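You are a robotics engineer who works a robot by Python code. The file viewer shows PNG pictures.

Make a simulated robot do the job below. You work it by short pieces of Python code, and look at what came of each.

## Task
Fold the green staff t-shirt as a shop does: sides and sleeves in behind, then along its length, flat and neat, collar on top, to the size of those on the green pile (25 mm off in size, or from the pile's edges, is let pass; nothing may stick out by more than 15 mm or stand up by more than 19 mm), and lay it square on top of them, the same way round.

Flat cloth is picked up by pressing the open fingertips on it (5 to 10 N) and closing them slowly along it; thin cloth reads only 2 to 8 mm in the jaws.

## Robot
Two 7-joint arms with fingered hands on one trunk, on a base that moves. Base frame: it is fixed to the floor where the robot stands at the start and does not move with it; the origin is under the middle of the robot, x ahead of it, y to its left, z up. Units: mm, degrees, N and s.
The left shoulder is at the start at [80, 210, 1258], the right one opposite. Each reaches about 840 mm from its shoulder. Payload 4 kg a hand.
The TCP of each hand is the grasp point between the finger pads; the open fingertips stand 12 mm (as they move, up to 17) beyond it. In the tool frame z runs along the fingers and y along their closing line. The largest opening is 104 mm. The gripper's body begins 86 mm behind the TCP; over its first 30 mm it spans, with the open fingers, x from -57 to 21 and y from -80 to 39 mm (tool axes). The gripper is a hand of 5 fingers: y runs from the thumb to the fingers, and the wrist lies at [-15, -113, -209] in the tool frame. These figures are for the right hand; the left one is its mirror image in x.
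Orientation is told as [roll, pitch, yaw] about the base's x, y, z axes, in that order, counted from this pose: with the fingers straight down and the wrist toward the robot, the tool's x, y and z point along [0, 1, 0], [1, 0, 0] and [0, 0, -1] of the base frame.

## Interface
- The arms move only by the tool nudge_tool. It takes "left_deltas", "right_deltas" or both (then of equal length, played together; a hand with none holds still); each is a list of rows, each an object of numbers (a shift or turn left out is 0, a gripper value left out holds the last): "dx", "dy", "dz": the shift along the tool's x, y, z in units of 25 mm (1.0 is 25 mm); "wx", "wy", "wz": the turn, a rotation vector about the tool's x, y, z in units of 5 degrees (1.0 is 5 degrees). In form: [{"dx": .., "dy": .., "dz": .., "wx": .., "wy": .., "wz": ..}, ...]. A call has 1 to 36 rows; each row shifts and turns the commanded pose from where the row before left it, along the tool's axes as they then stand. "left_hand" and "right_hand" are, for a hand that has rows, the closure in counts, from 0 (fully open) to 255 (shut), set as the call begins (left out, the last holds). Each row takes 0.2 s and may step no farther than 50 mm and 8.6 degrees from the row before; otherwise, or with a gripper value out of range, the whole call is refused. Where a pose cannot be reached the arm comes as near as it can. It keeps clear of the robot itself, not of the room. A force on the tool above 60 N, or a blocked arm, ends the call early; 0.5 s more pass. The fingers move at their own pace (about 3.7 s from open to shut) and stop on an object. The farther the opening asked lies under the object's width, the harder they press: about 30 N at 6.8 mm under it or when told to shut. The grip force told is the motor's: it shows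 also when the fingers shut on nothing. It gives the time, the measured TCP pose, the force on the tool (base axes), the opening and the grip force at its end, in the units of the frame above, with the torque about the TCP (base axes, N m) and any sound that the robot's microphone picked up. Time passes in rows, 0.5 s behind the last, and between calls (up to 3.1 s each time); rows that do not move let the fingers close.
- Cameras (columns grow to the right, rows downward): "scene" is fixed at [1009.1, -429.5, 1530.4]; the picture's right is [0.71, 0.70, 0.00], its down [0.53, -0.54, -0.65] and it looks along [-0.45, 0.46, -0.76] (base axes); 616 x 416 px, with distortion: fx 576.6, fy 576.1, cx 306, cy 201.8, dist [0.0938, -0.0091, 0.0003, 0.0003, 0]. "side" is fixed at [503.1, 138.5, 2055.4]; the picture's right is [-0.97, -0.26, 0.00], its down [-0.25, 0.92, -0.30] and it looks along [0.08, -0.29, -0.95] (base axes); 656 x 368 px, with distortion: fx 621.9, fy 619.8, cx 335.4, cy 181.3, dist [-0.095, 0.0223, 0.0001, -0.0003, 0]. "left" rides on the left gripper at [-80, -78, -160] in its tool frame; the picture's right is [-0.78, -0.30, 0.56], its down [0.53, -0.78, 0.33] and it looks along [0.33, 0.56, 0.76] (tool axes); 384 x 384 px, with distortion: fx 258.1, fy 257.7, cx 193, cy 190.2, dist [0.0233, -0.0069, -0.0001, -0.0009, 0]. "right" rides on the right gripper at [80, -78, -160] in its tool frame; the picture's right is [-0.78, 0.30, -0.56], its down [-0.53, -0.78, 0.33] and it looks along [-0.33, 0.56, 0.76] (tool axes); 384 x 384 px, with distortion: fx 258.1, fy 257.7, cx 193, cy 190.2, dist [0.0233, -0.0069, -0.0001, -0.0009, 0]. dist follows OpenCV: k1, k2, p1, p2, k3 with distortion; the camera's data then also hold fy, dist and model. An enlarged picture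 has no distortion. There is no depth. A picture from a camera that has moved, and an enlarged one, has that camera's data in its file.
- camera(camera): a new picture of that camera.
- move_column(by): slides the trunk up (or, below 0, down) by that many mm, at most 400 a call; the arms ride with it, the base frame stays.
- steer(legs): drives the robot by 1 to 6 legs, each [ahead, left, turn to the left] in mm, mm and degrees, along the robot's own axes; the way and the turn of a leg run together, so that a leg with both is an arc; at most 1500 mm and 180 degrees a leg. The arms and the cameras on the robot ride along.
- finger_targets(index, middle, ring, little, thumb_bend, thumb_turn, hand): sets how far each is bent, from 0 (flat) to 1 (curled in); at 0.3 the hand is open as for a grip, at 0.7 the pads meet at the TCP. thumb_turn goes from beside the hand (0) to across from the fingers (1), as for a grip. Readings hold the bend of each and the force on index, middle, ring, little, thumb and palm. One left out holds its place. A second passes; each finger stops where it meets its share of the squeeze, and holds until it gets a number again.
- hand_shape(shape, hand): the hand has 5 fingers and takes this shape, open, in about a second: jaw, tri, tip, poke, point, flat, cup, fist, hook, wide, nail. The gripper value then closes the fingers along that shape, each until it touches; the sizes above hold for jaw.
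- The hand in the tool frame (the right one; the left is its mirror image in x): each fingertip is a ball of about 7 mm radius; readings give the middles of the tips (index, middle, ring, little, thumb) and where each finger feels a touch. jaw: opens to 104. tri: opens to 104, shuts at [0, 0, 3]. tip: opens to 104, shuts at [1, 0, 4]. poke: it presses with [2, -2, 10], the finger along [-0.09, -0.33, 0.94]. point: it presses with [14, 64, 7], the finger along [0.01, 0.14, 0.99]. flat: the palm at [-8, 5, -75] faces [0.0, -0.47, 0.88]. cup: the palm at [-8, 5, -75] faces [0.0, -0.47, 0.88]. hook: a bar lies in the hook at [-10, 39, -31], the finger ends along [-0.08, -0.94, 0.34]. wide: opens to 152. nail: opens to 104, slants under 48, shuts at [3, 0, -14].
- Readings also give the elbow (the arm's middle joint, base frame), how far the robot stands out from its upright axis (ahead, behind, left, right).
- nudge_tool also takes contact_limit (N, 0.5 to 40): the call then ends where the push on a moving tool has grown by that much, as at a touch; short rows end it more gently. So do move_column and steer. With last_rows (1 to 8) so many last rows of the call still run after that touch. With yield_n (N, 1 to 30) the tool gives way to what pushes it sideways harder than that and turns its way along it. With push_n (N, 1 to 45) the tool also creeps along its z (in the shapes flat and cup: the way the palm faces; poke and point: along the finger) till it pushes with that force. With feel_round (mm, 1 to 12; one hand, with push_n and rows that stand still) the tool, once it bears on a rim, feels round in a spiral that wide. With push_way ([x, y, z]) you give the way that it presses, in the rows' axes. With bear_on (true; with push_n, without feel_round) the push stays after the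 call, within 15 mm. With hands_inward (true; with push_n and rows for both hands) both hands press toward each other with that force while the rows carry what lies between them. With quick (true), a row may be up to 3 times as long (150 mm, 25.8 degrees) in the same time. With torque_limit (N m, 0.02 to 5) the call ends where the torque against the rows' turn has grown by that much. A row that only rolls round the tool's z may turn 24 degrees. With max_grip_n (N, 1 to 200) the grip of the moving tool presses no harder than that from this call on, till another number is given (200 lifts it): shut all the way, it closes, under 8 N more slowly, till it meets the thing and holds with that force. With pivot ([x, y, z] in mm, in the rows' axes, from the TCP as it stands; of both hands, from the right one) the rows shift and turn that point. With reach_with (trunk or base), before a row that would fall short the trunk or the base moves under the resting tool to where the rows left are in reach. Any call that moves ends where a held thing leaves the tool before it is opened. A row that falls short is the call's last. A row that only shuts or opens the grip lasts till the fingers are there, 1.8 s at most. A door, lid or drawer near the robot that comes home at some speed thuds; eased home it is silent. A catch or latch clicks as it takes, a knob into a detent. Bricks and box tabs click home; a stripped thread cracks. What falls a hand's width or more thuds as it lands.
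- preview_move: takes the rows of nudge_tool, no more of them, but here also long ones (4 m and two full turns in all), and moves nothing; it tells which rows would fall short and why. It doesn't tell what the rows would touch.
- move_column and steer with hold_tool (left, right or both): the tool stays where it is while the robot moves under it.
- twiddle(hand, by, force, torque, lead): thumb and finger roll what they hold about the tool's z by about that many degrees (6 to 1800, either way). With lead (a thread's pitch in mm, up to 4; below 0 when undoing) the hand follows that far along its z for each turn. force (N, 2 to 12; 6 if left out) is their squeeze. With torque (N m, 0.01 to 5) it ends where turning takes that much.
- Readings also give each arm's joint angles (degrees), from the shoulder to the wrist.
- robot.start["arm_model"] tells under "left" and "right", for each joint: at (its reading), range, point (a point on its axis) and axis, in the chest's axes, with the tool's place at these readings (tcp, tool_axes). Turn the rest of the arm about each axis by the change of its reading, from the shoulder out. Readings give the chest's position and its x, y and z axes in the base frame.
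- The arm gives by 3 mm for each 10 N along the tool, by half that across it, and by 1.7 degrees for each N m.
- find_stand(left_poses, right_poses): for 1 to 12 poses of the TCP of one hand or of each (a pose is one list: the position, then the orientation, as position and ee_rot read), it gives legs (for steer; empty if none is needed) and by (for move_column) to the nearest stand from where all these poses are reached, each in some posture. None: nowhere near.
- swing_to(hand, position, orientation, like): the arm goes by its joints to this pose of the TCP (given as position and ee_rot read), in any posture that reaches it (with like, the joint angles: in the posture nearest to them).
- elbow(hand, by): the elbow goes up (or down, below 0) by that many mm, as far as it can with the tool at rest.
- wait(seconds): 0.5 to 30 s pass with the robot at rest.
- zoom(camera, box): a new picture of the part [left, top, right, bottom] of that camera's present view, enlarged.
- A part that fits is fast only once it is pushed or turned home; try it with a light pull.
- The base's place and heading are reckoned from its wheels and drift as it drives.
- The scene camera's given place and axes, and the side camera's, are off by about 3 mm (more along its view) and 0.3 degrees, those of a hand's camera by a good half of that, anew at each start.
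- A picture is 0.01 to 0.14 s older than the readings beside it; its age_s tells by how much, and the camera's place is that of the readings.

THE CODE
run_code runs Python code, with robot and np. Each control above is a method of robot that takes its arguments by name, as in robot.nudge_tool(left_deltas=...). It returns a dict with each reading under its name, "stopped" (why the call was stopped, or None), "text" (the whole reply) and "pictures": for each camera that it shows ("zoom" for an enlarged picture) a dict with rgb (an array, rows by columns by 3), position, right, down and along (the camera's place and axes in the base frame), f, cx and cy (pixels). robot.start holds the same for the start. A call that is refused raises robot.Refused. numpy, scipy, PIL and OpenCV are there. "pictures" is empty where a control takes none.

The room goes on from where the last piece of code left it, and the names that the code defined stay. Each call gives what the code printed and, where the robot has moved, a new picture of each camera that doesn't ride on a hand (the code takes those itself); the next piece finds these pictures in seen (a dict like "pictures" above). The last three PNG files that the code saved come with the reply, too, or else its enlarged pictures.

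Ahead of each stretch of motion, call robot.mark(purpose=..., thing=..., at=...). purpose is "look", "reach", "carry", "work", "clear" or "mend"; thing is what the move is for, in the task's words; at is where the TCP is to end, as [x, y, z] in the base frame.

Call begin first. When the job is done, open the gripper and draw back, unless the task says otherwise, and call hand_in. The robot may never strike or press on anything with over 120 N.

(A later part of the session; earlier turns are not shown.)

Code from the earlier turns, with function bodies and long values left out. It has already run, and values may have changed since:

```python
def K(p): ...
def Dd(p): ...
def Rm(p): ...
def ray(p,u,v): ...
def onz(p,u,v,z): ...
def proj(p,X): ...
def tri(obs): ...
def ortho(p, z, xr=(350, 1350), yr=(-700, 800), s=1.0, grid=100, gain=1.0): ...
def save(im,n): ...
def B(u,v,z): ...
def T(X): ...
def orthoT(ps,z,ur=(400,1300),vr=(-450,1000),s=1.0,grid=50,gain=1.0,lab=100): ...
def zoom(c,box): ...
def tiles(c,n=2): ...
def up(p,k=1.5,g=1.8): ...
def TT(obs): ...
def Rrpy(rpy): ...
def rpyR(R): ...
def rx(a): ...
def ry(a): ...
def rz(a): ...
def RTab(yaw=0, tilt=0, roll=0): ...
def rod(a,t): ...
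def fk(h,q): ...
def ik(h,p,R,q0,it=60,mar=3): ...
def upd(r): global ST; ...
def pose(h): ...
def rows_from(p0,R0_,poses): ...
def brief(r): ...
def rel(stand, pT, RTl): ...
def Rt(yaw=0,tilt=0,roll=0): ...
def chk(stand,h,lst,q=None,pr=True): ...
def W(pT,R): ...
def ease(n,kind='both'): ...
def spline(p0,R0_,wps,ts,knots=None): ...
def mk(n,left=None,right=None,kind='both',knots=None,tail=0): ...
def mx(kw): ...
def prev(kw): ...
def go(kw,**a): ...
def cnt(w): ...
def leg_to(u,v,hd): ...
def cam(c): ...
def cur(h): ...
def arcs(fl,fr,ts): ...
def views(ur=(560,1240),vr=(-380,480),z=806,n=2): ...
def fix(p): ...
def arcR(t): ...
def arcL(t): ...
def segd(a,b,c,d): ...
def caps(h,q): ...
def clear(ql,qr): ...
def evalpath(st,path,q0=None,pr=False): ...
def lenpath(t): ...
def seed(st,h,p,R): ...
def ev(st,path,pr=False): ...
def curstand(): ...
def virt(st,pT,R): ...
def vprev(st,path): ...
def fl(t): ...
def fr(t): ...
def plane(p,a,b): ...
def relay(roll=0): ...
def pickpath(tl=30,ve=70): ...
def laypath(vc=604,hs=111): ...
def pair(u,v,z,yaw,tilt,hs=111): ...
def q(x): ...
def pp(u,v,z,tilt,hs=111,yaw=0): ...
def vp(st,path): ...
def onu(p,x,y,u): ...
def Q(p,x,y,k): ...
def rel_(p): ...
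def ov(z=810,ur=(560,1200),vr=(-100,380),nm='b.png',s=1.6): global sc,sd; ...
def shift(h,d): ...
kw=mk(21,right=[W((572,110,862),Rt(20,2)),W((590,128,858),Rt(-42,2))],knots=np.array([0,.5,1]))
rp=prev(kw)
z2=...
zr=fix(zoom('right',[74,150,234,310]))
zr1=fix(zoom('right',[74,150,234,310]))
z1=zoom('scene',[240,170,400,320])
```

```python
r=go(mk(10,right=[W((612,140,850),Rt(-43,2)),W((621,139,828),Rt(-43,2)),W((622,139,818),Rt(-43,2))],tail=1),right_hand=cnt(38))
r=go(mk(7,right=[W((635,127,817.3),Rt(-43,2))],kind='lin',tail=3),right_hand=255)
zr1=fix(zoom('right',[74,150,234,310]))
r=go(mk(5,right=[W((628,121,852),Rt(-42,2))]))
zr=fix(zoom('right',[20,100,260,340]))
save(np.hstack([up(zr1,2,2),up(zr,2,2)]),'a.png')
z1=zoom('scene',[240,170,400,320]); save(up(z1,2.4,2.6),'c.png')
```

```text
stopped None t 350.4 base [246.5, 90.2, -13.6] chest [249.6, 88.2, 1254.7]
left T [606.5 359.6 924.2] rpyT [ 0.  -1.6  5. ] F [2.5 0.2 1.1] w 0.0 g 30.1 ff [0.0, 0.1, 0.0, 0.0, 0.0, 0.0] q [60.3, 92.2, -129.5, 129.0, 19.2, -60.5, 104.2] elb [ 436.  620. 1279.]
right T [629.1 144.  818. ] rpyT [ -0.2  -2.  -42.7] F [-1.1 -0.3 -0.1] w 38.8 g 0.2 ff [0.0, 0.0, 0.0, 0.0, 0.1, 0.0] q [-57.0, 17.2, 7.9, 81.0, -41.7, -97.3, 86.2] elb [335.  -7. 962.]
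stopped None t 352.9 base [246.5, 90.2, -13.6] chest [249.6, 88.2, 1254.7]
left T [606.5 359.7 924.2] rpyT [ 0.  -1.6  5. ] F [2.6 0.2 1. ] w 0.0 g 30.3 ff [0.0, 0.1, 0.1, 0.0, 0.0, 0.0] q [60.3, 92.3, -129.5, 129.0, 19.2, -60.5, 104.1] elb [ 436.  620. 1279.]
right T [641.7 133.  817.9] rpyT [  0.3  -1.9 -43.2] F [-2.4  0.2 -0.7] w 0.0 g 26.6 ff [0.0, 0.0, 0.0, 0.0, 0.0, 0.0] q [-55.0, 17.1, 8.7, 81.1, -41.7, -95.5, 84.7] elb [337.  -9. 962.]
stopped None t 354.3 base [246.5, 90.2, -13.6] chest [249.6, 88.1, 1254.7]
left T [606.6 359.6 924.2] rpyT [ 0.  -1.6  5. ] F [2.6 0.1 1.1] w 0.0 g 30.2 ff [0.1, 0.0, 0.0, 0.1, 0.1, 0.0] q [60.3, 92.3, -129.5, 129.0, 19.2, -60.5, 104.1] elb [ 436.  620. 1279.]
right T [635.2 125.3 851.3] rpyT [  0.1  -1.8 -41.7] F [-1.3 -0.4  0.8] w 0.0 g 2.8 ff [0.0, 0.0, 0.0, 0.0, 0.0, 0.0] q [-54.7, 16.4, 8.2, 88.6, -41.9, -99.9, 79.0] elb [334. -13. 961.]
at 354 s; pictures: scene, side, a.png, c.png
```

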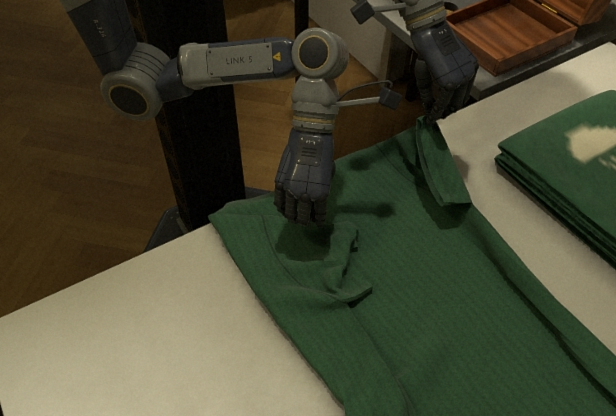

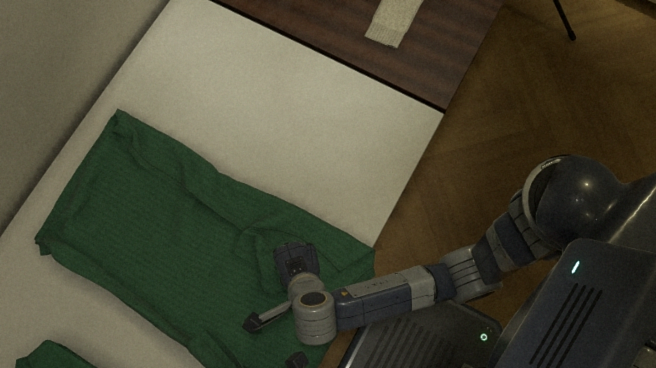

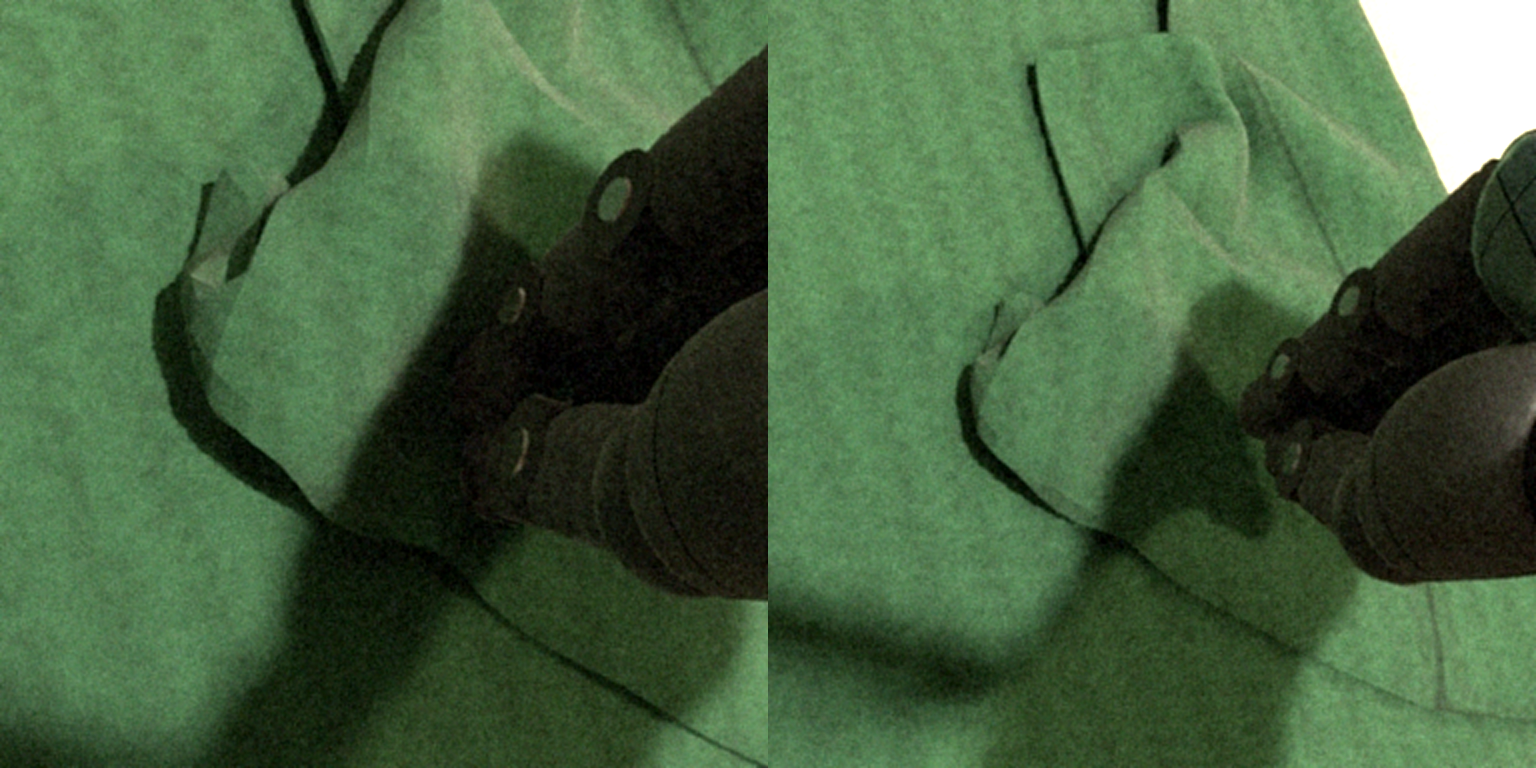

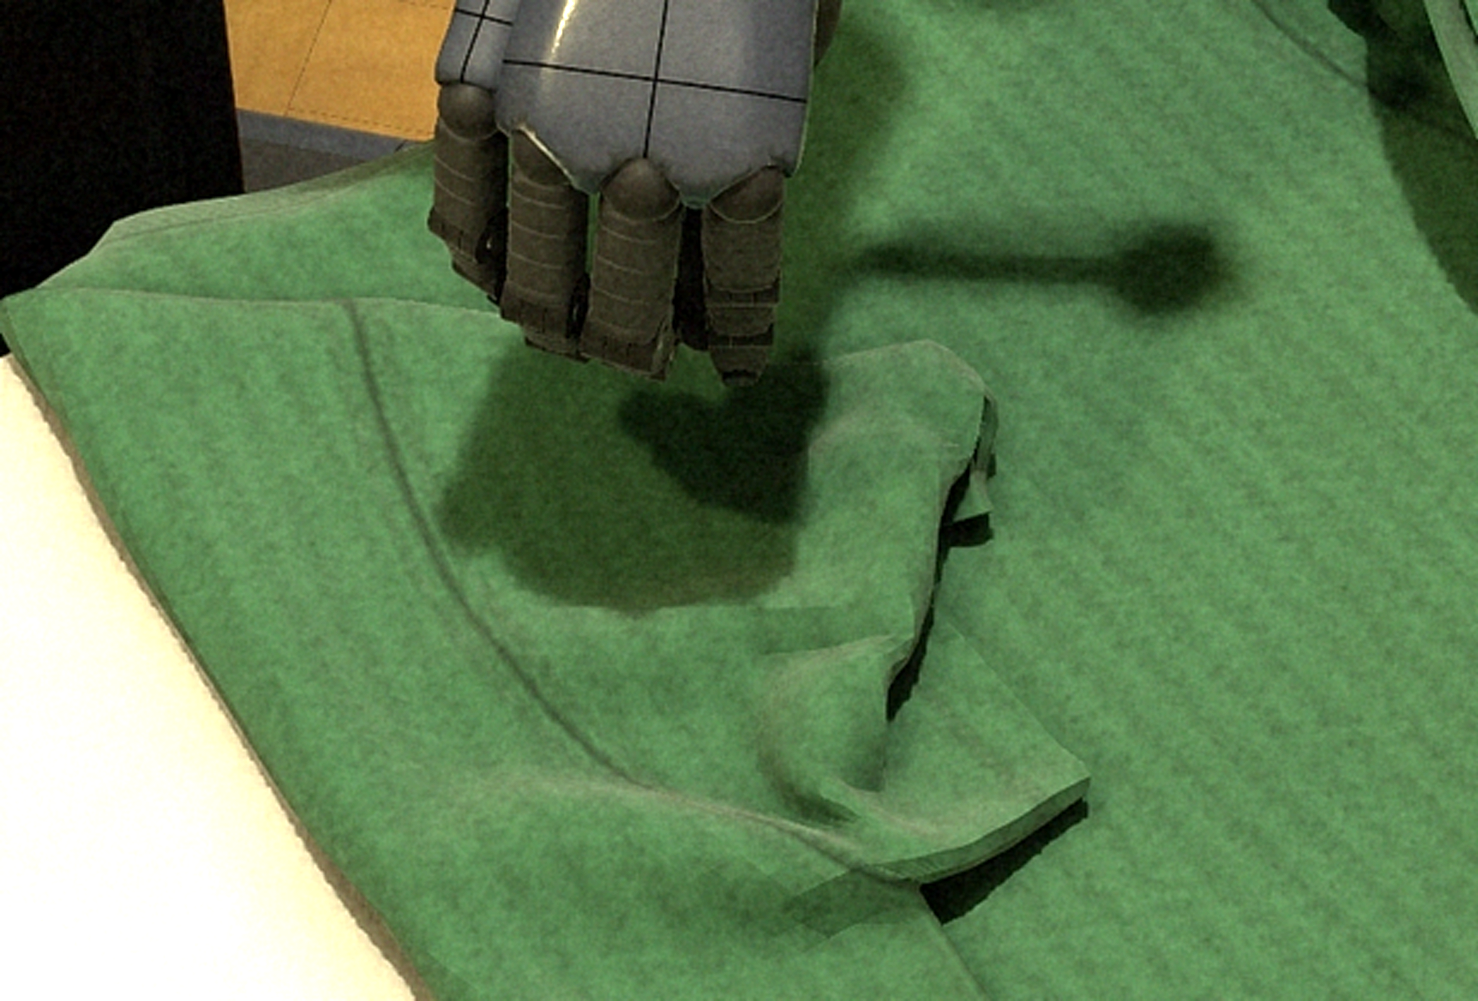

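```python
r=go(mk(9,right=[W((622,148,840),Rt(-43,2)),W((627,147,826),Rt(-43,2)),W((627,147,816.2),Rt(-43,2))],tail=1),right_hand=cnt(36))
zr0=fix(zoom('right',[74,150,234,310]))
r=go(mk(7,right=[W((639,136,815.8),Rt(-43,2))],kind='lin',tail=3),right_hand=255)
zr1=fix(zoom('right',[74,150,234,310]))
r=go(mk(4,right=[W((634,132,843),Rt(-42,2))]))
zr=fix(zoom('right',[20,100,260,340]))
save(np.hstack([up(zr0,1.5,2),up(zr1,1.5,2),up(zr,1.5,2)]),'a.png')
z1=zoom('scene',[240,170,400,320]); save(up(z1,2.4,2.6),'c.png')
```

```text
stopped None t 356.6 base [246.5, 90.2, -13.6] chest [249.5, 88.2, 1254.8]
left T [606.5 359.7 924.2] rpyT [ 0.  -1.6  5. ] F [2.6 0.2 1.1] w 0.0 g 29.7 ff [0.0, 0.1, 0.0, 0.0, 0.1, 0.0] q [60.3, 92.2, -129.5, 129.0, 19.2, -60.5, 104.2] elb [ 436.  620. 1279.]
right T [634.4 152.  816.6] rpyT [ -0.1  -1.9 -43.1] F [-2.2 -0.7  2.3] w 37.6 g 0.0 ff [0.0, 0.0, 0.0, 0.0, 0.1, 0.0] q [-56.4, 19.1, 7.3, 78.3, -41.7, -97.1, 87.1] elb [341.   0. 965.]
stopped None t 359.1 base [246.5, 90.2, -13.6] chest [249.4, 88.2, 1254.5]
left T [606.4 359.7 924.3] rpyT [ 0.  -1.6  5. ] F [2.7 0.2 0.8] w 0.0 g 30.3 ff [0.0, 0.0, 0.0, 0.0, 0.0, 0.0] q [60.3, 92.3, -129.5, 129.0, 19.3, -60.5, 104.1] elb [ 436.  620. 1279.]
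right T [645.8 141.  816.1] rpyT [ -0.1  -2.3 -43.1] F [-1.6  0.3  1.8] w 0.0 g 29.8 ff [0.0, 0.0, 0.0, 0.0, 0.1, 0.0] q [-57.0, 19.0, 11.0, 78.4, -43.1, -94.8, 84.7] elb [339.   1. 965.]
stopped None t 360.4 base [246.6, 90.2, -13.6] chest [249.7, 88.2, 1254.5]
left T [606.6 359.6 924.2] rpyT [ 0.  -1.6  5. ] F [2.6 0.3 1.1] w 0.0 g 29.7 ff [0.1, 0.0, 0.1, 0.0, 0.0, 0.0] q [60.3, 92.3, -129.5, 129.0, 19.3, -60.5, 104.1] elb [ 436.  620. 1279.]
right T [640.9 137.1 842. ] rpyT [  0.2  -2.1 -42. ] F [-1.1  0.3 -0.6] w 0.0 g 30.0 ff [0.0, 0.0, 0.0, 0.0, 0.1, 0.1] q [-57.0, 18.3, 10.6, 84.4, -43.0, -98.1, 80.8] elb [337.  -2. 964.]
at 360 s; pictures: scene, side, a.png, c.png
```

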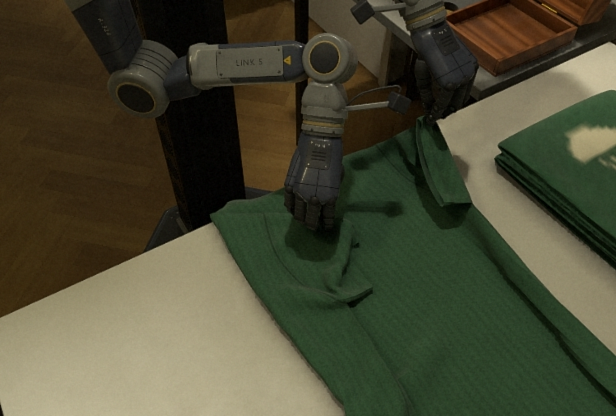

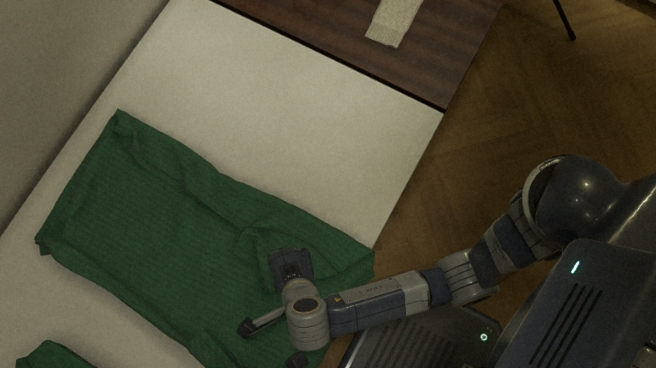

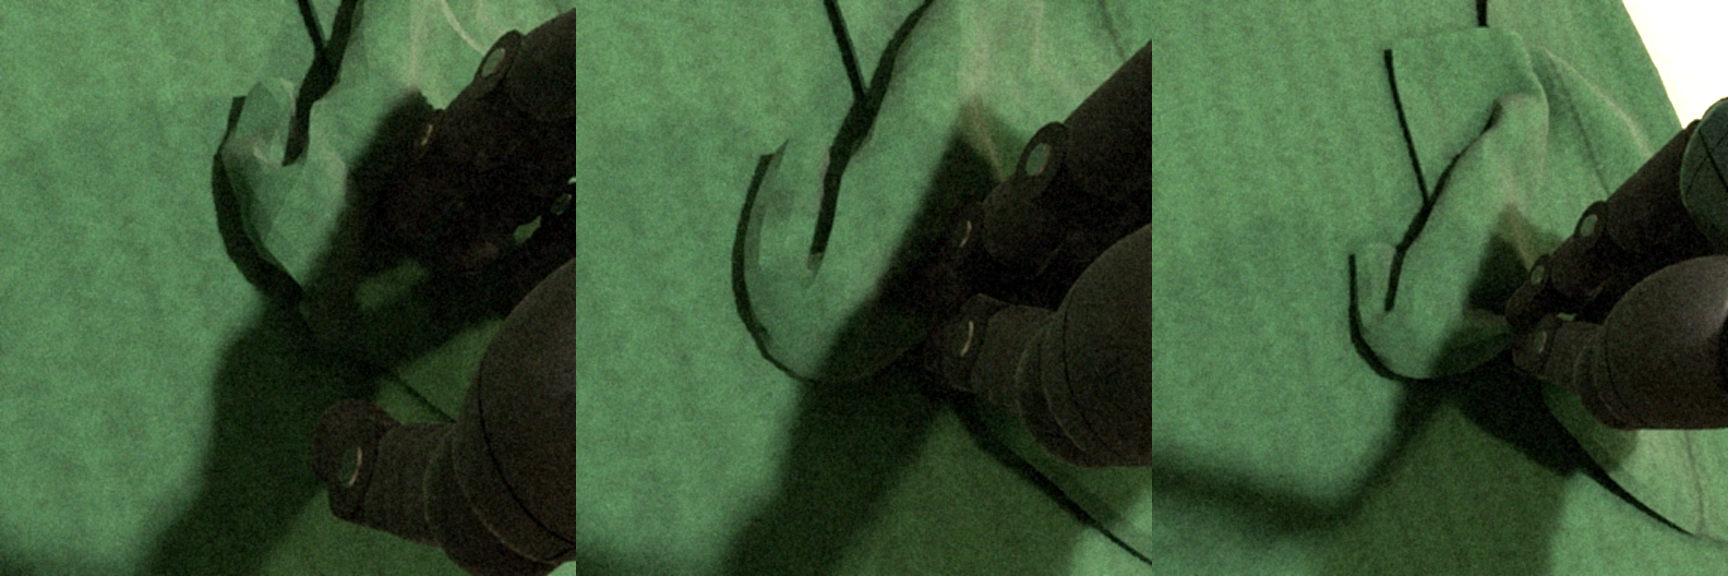

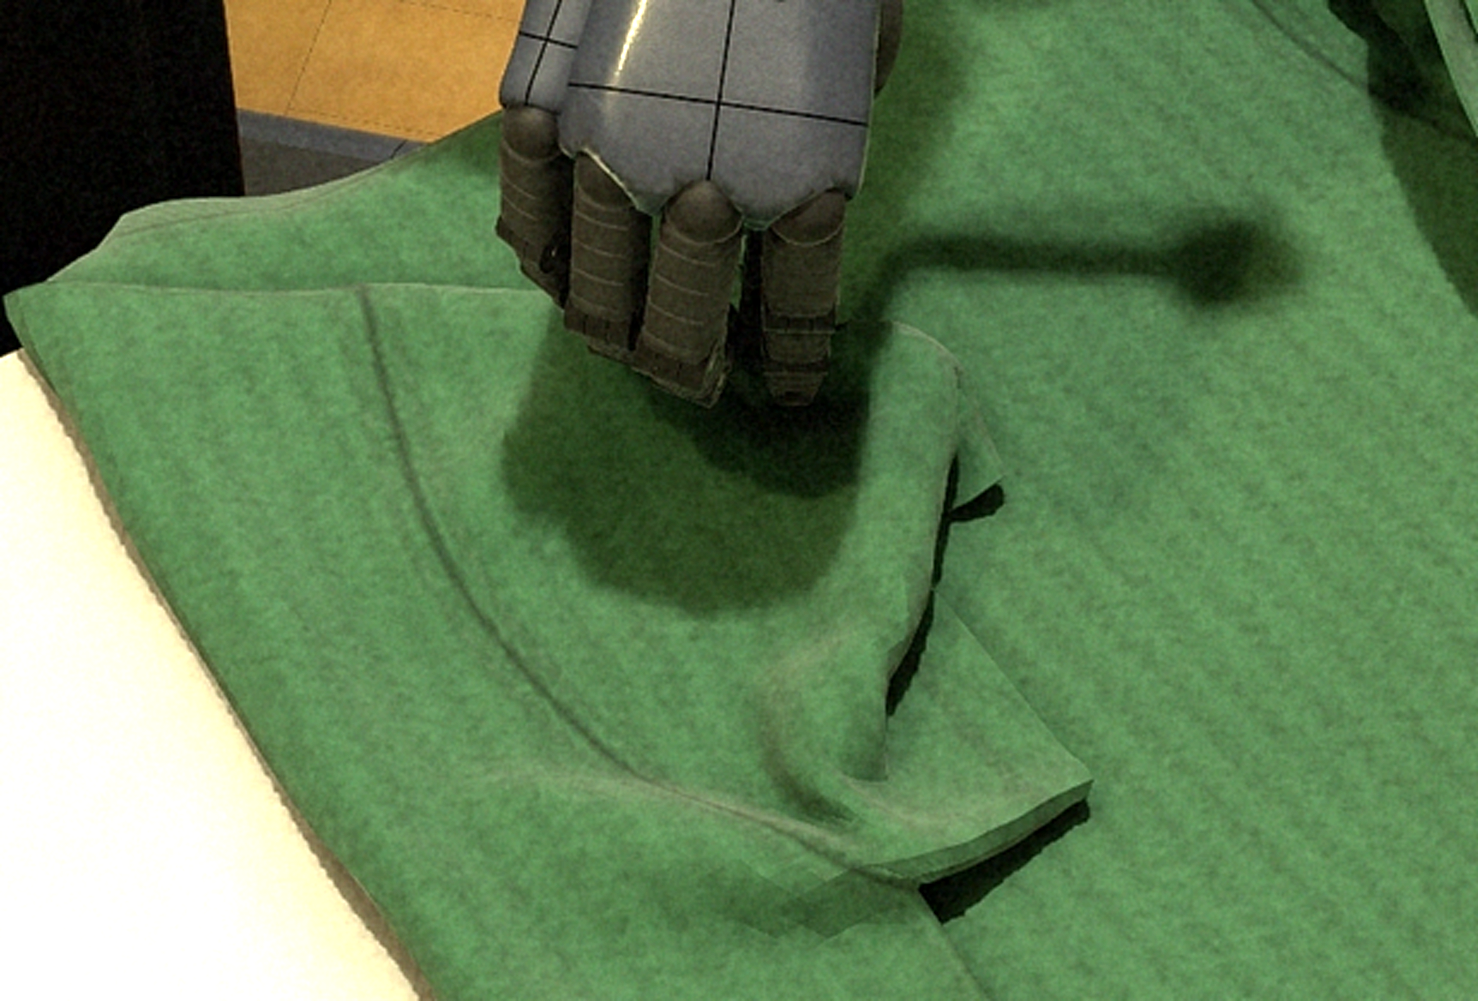

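```python
r=go(mk(11,right=[W((612,118,880),Rt(-36,2)),W((572,90,880),Rt(-28,2))]))
save(up(cam('right'),3,1.8),'b.png')
z1=zoom('scene',[240,170,400,320]); save(up(z1,2.4,2.6),'c.png')
z2=zoom('side',[220,200,380,320]); save(orthoT([z2],810,ur=(490,820),vr=(-40,260),s=3,gain=2.6),'a.png')
```

```text
stopped None t 363.0 base [246.6, 90.2, -13.6] chest [249.3, 87.8, 1254.5]
left T [606.6 359.5 924.2] rpyT [ 0.  -1.6  5. ] F [2.4 0.2 1. ] w 0.0 g 29.8 ff [0.0, 0.1, 0.1, 0.0, 0.1, 0.1] q [60.3, 92.3, -129.5, 129.0, 19.3, -60.4, 104.1] elb [ 435.  620. 1279.]
right T [578.9  94.6 880. ] rpyT [ -0.2  -1.8 -27.8] F [-0.6 -0.  -0.5] w 0.0 g 29.5 ff [0.0, 0.0, 0.1, 0.1, 0.0, 0.0] q [-58.5, 2.5, 7.5, 109.8, -39.1, -100.4, 67.1] elb [293. -72. 954.]
at 363 s; pictures: scene, side, b.png, c.png, a.png
```

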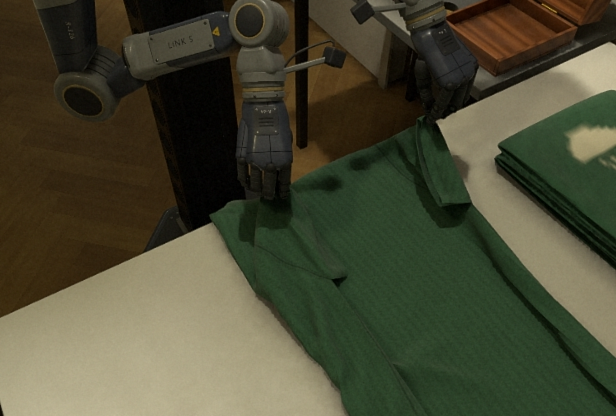

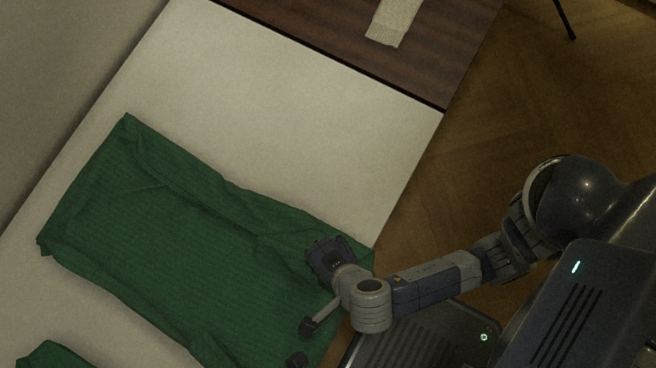

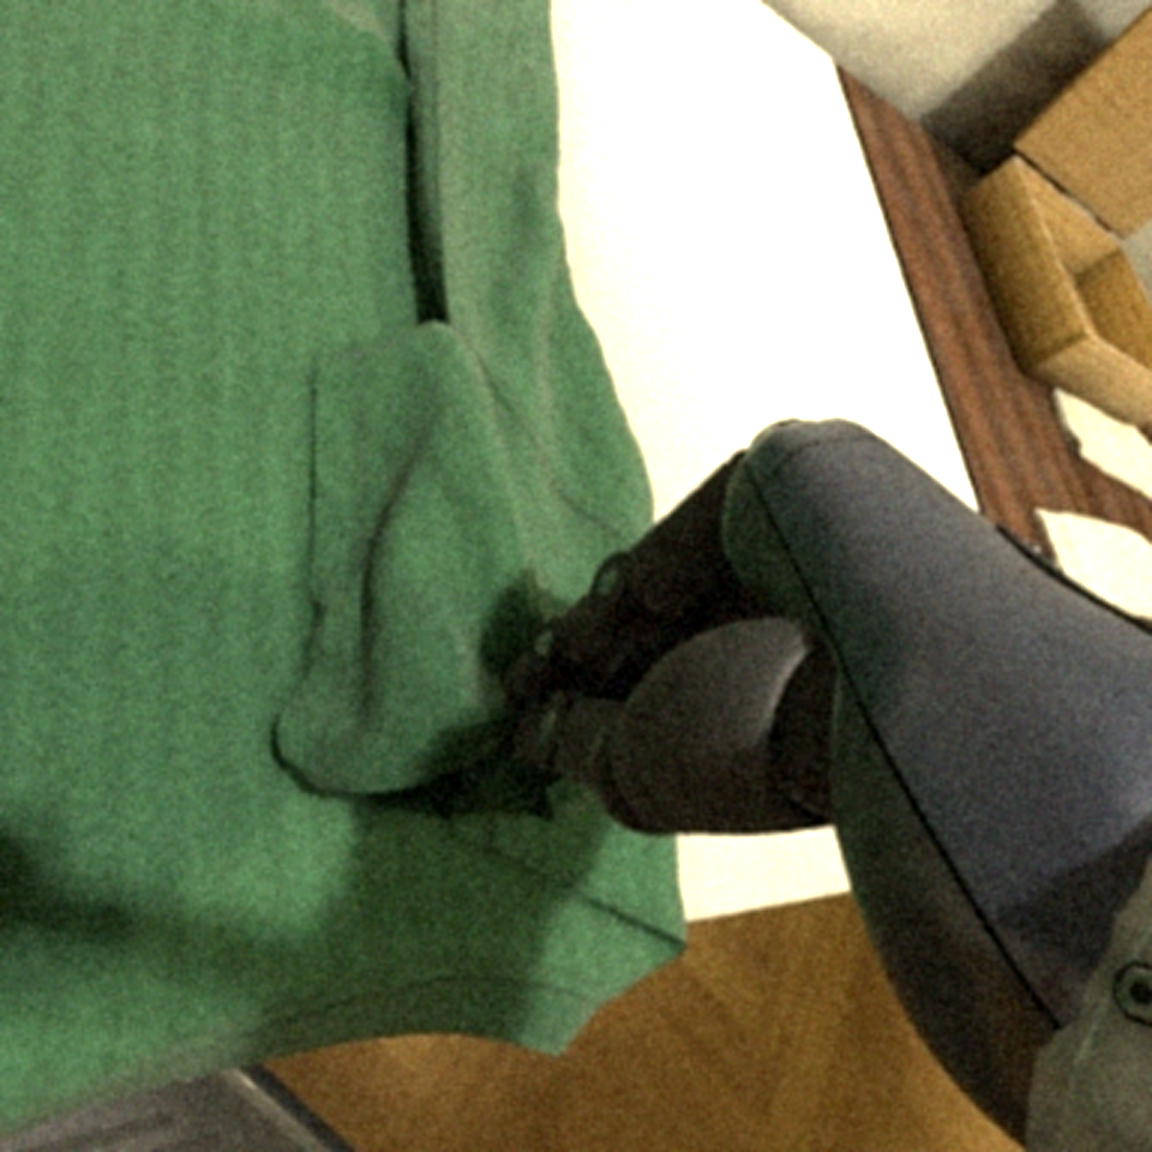

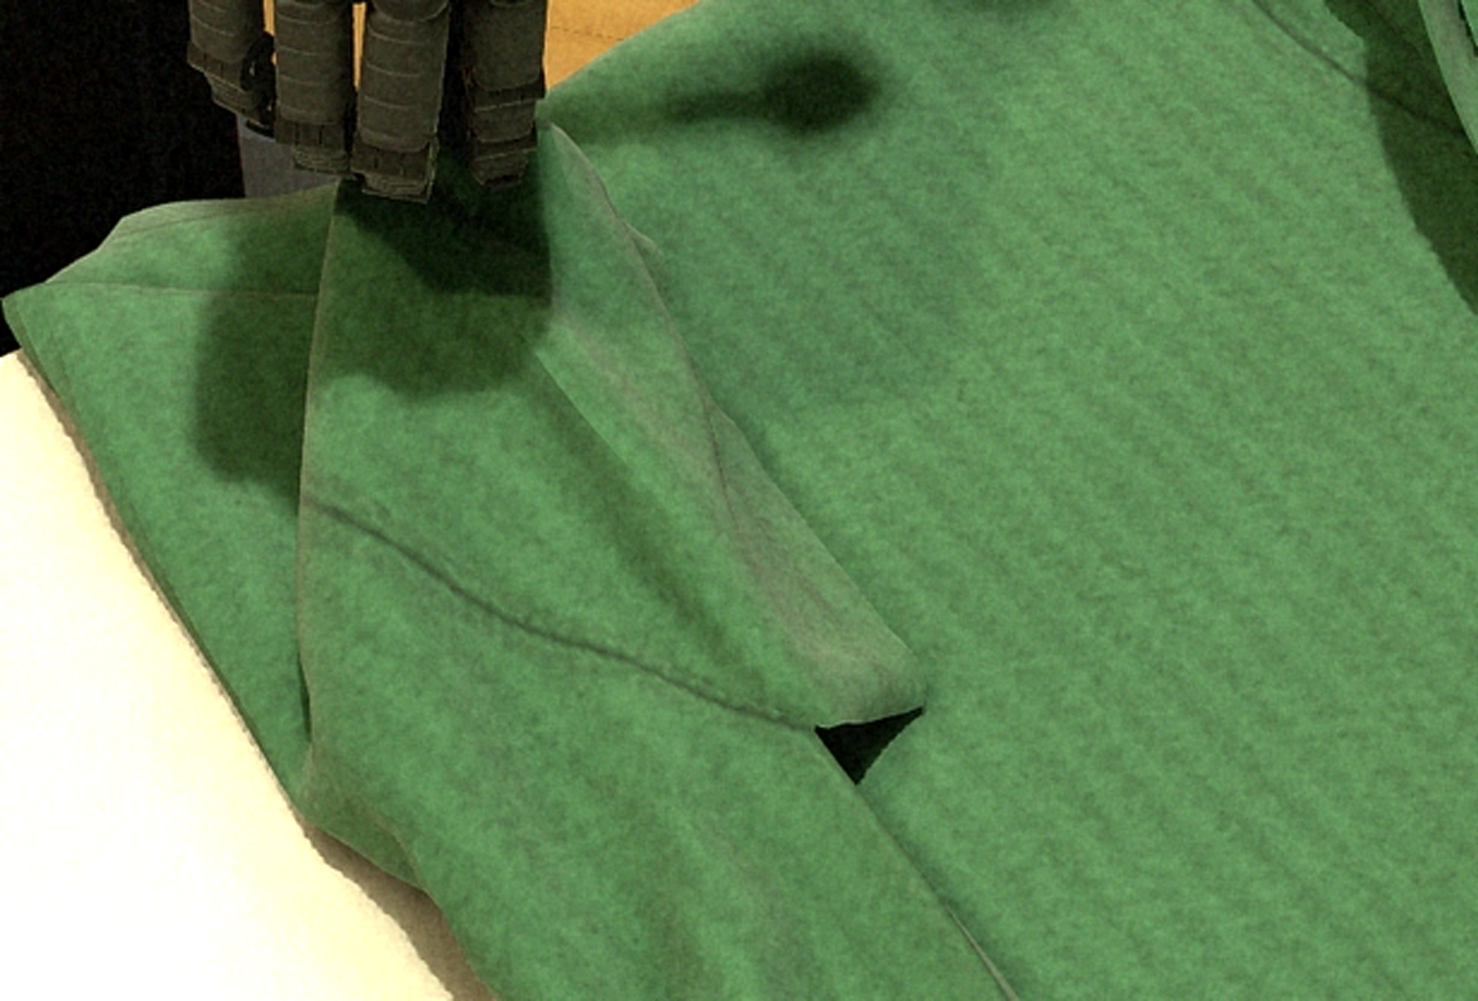

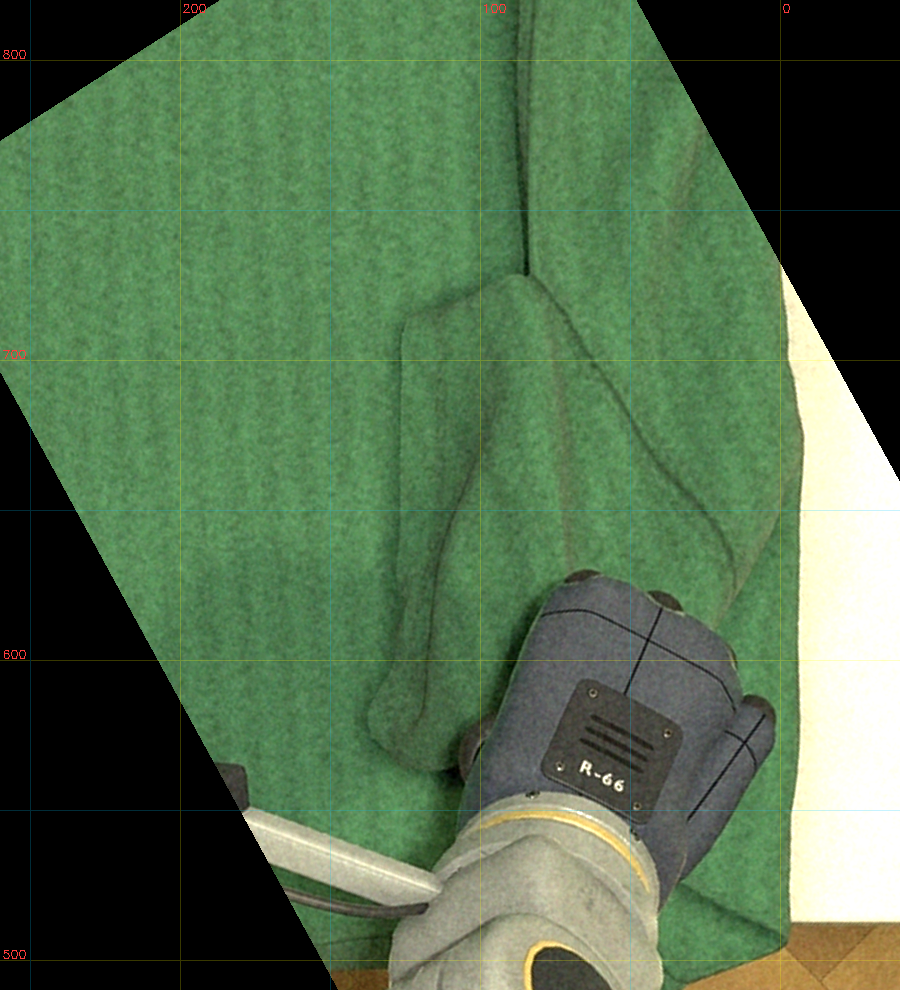

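```python
r=go(mk(9,right=[W((578,68,852),Rt(-24,2)),W((586,48,828),Rt(-20,2))]))
kw=mk(9,right=[W((585,46,830),Rt(-20,2)),W((583,48,868),Rt(-18,2))],kind='lin',knots=np.array([0,.5,1]))
r=go(kw,right_hand=cnt(36))
kw=mk(16,right=[W((585,85,875),Rt(80,0))])
rp=prev(kw)
if 'every row is in reach' in rp['text']:
    r=go(kw)
    zr=fix(zoom('right',[40,100,260,320])); save(up(zr,3,1.8),'b.png')
    z1=zoom('scene',[230,170,390,320]); save(up(z1,2.4,2.6),'c.png')
    z2=zoom('side',[220,200,380,320]); save(np.hstack([orthoT([z2],810,ur=(490,820),vr=(-40,260),s=2.5,gain=2.6),orthoT([zr],808,ur=(490,820),vr=(-40,260),s=2.5,gain=1.8)]),'a.png')
```

```text
stopped None t 365.5 base [246.5, 90.2, -13.6] chest [249.1, 87.8, 1254.5]
left T [606.6 359.5 924.2] rpyT [ 0.1 -1.6  5. ] F [2.4 0.3 1.1] w 0.0 g 30.1 ff [0.1, 0.0, 0.0, 0.1, 0.0, 0.0] q [60.3, 92.3, -129.5, 129.0, 19.3, -60.4, 104.1] elb [ 435.  620. 1279.]
right T [593.6  53.3 828.5] rpyT [ -0.1  -1.7 -20.3] F [-1.8  0.4  2. ] w 0.0 g 30.2 ff [0.0, 0.1, 0.1, 0.1, 0.0, 0.1] q [-53.7, -8.2, 12.0, 108.6, -32.3, -81.7, 61.6] elb [ 258. -115.  961.]
stopped None t 367.8 base [246.5, 90.2, -13.6] chest [249.2, 87.8, 1254.5]
left T [606.7 359.5 924.2] rpyT [ 0.  -1.6  5. ] F [2.4 0.3 1.2] w 0.0 g 29.9 ff [0.0, 0.0, 0.0, 0.1, 0.0, 0.1] q [60.3, 92.3, -129.5, 129.0, 19.3, -60.4, 104.1] elb [ 435.  620. 1279.]
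right T [589.1  52.5 868. ] rpyT [  0.1  -2.1 -18.1] F [-2.1  0.   2.1] w 34.6 g 0.0 ff [0.0, 0.1, 0.1, 0.1, 0.0, 0.1] q [-53.3, -7.5, 11.8, 115.7, -31.5, -86.7, 55.5] elb [ 261. -112.  960.]
right_deltas 16 max mm 3.3 max deg 8.4
every row is in reach
right fingertips at the last pose, as now bent (base frame): [[601.0, -26.0, 871.0], [617.0, -32.0, 871.0], [633.0, -38.0, 875.0], [648.0, -42.0, 887.0], [587.0, -75.0, 872.0]]
stopped None t 371.2 base [246.5, 90.2, -13.6] chest [249.7, 87.8, 1254.2]
left T [606.7 359.5 924.2] rpyT [ 0.  -1.6  5. ] F [2.3 0.2 1.2] w 0.0 g 30.3 ff [0.0, 0.1, 0.0, 0.0, 0.0, 0.0] q [60.3, 92.4, -129.5, 129.1, 19.4, -60.4, 104.1] elb [ 435.  620. 1279.]
right T [592.2  91.  875. ] rpyT [-0.3 -0.2 80.2] F [-2.3  0.4  1.1] w 34.6 g 0.2 ff [0.0, 0.0, 0.0, 0.1, 0.0, 0.1] q [-44.2, 9.0, 39.3, 104.7, 30.5, -99.5, -67.3] elb [313. -36. 956.]
at 371 s; pictures: scene, side, b.png, c.png, a.png
```

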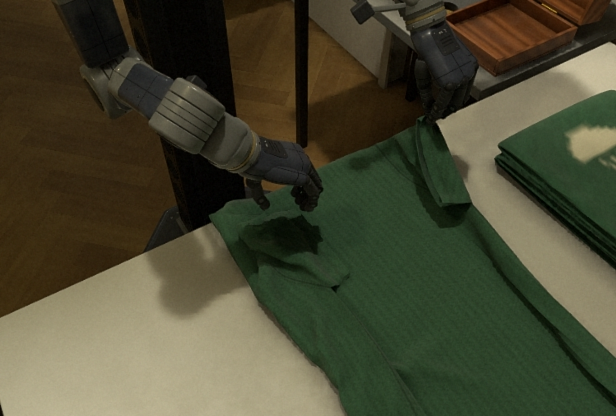

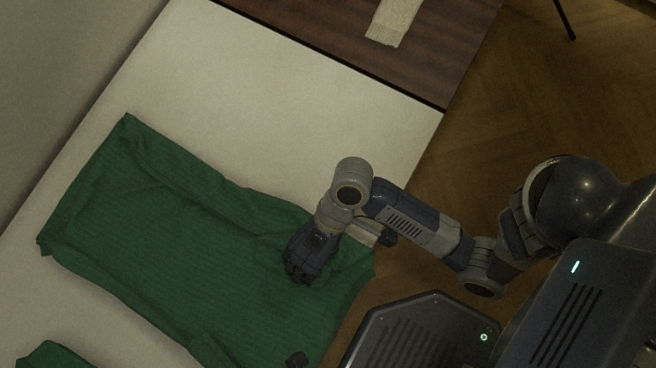

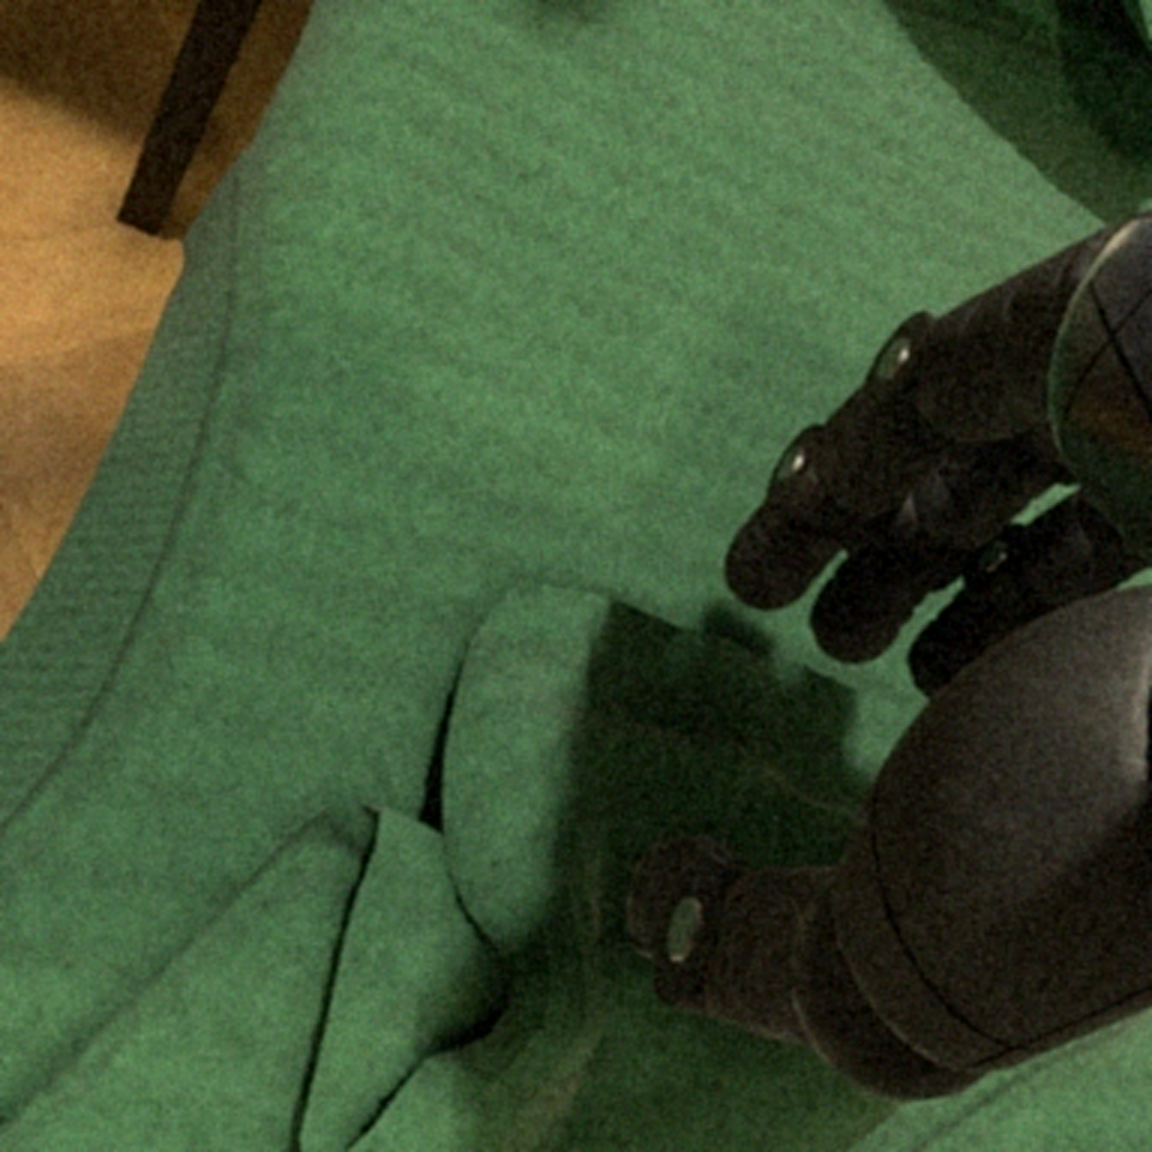

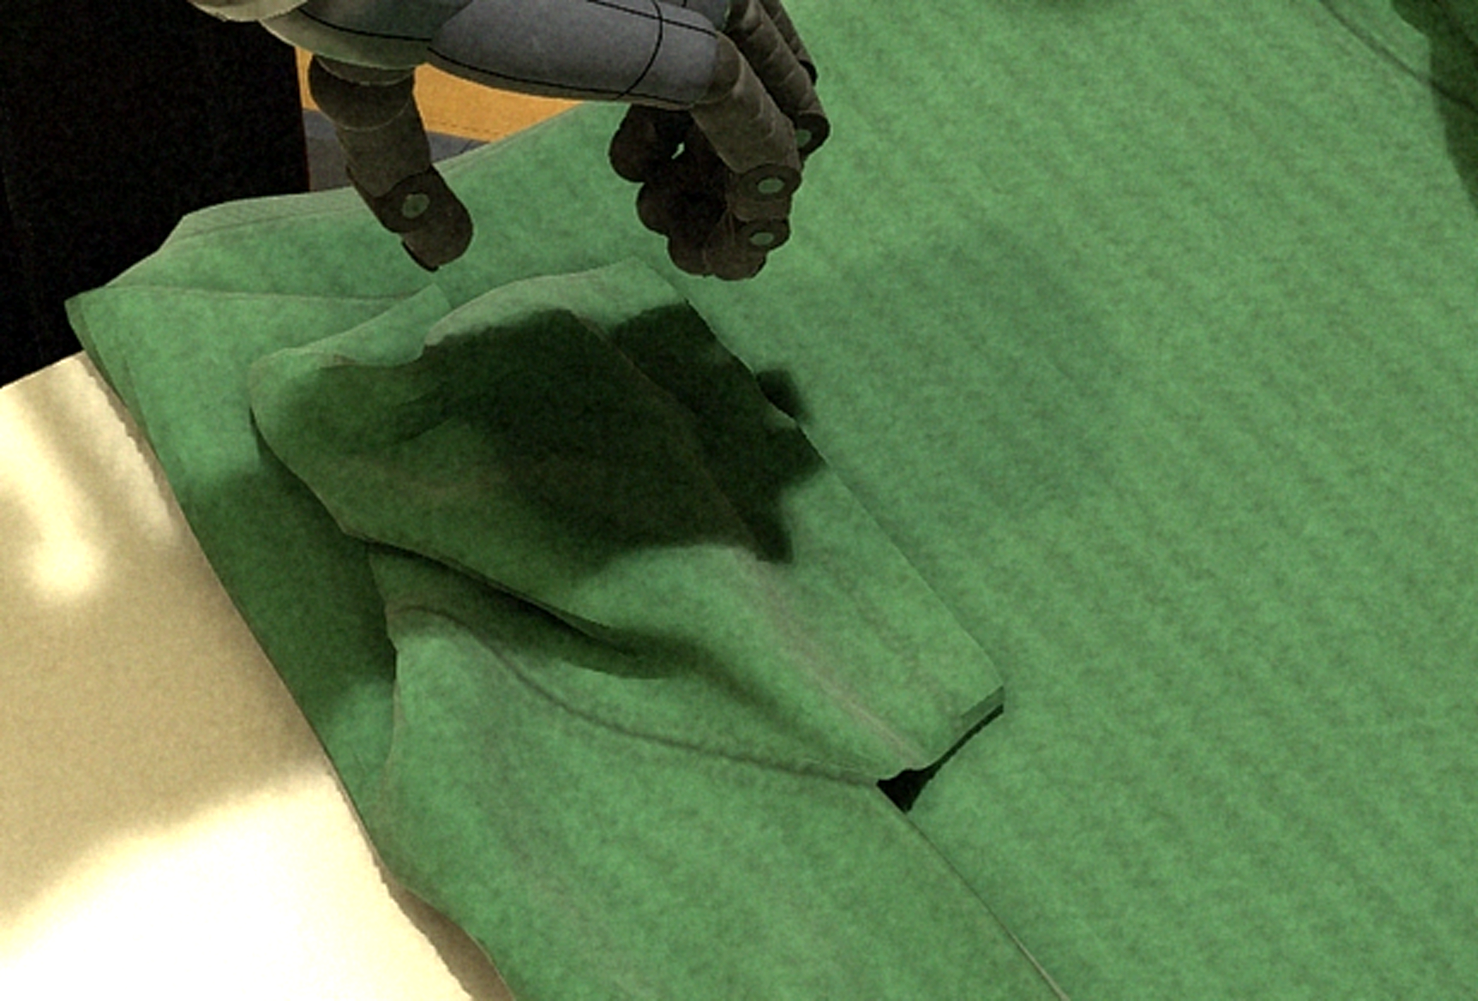

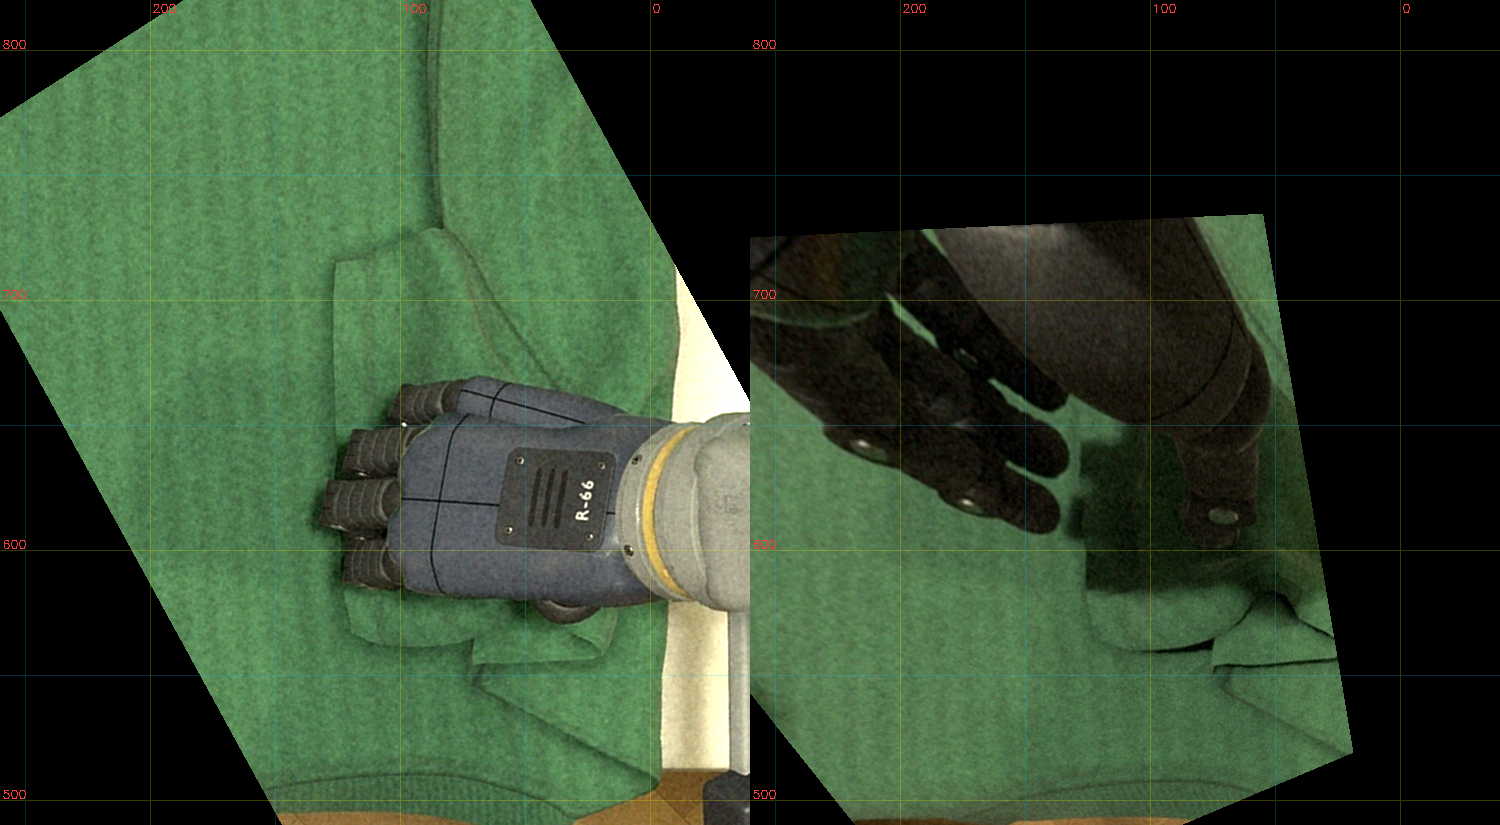

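```python
kw=mk(23,right=[W((684,91,850),Rt(86,-24)),W((688,91,826),Rt(86,-25)),W((738,93,826),Rt(86,-25)),W((738,93,860),Rt(86,-22))],kind='lin',knots=np.array([0,8,12,20,23])/23)
rp=prev(kw)
if 'every row is in reach' in rp['text']:
    r=go(kw)
    kw=mk(10,right=[W((680,100,872),Rt(86,-10)),W((632,108,862),Rt(86,-2))])
    r=go(kw,right_hand=cnt(30))
    zr=fix(zoom('right',[40,100,260,320])); save(up(zr,3,1.8),'b.png')
    z1=zoom('scene',[230,170,390,320]); save(up(z1,2.4,2.6),'c.png')
    z2=zoom('side',[200,190,380,320]); save(np.hstack([orthoT([z2],810,ur=(490,820),vr=(-40,260),s=2.5,gain=2.6),orthoT([zr],808,ur=(490,820),vr=(-40,260),s=2.5,gain=1.8)]),'a.png')
```

```text
right_deltas 23 max mm 19.4 max deg 3.1
every row is in reach
right fingertips at the last pose, as now bent (base frame): [[748.0, -58.0, 846.0], [764.0, -63.0, 846.0], [781.0, -66.0, 850.0], [797.0, -64.0, 860.0], [740.0, -104.0, 867.0]]
stopped None t 376.2 base [246.6, 90.2, -13.6] chest [250.3, 87.9, 1254.4]
left T [606.5 359.6 924.3] rpyT [ 0.  -1.6  5. ] F [1.5 0.7 0.9] w 0.0 g 29.8 ff [0.1, 0.0, 0.0, 0.0, 0.1, 0.1] q [60.4, 92.3, -129.5, 129.2, 19.2, -60.5, 104.2] elb [ 435.  620. 1279.]
right T [744.8  97.5 859.9] rpyT [ 0.1 22.1 86.1] F [-1.4 -1.9  0.7] w 35.3 g 0.0 ff [0.0, 0.1, 0.0, 0.0, 0.0, 0.0] q [-30.6, 44.5, 27.3, 59.3, -4.2, -96.7, -77.1] elb [ 465.   40. 1028.]
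stopped None t 378.7 base [246.6, 90.2, -13.6] chest [249.7, 87.8, 1254.5]
left T [606.5 359.6 924.2] rpyT [ 0.  -1.6  5. ] F [1.6 0.7 1.1] w 0.0 g 30.0 ff [0.0, 0.1, 0.0, 0.0, 0.0, 0.0] q [60.3, 92.3, -129.5, 129.1, 19.3, -60.4, 104.1] elb [ 435.  620. 1279.]
right T [638.9 112.5 861.7] rpyT [ 0.   2.1 86.1] F [-1.  -0.5  2.2] w 30.2 g 0.1 ff [0.1, 0.0, 0.1, 0.0, 0.0, 0.1] q [-42.9, 22.1, 40.4, 90.1, 20.9, -101.2, -77.1] elb [363.  10. 971.]
at 379 s; pictures: scene, side, b.png, c.png, a.png
```

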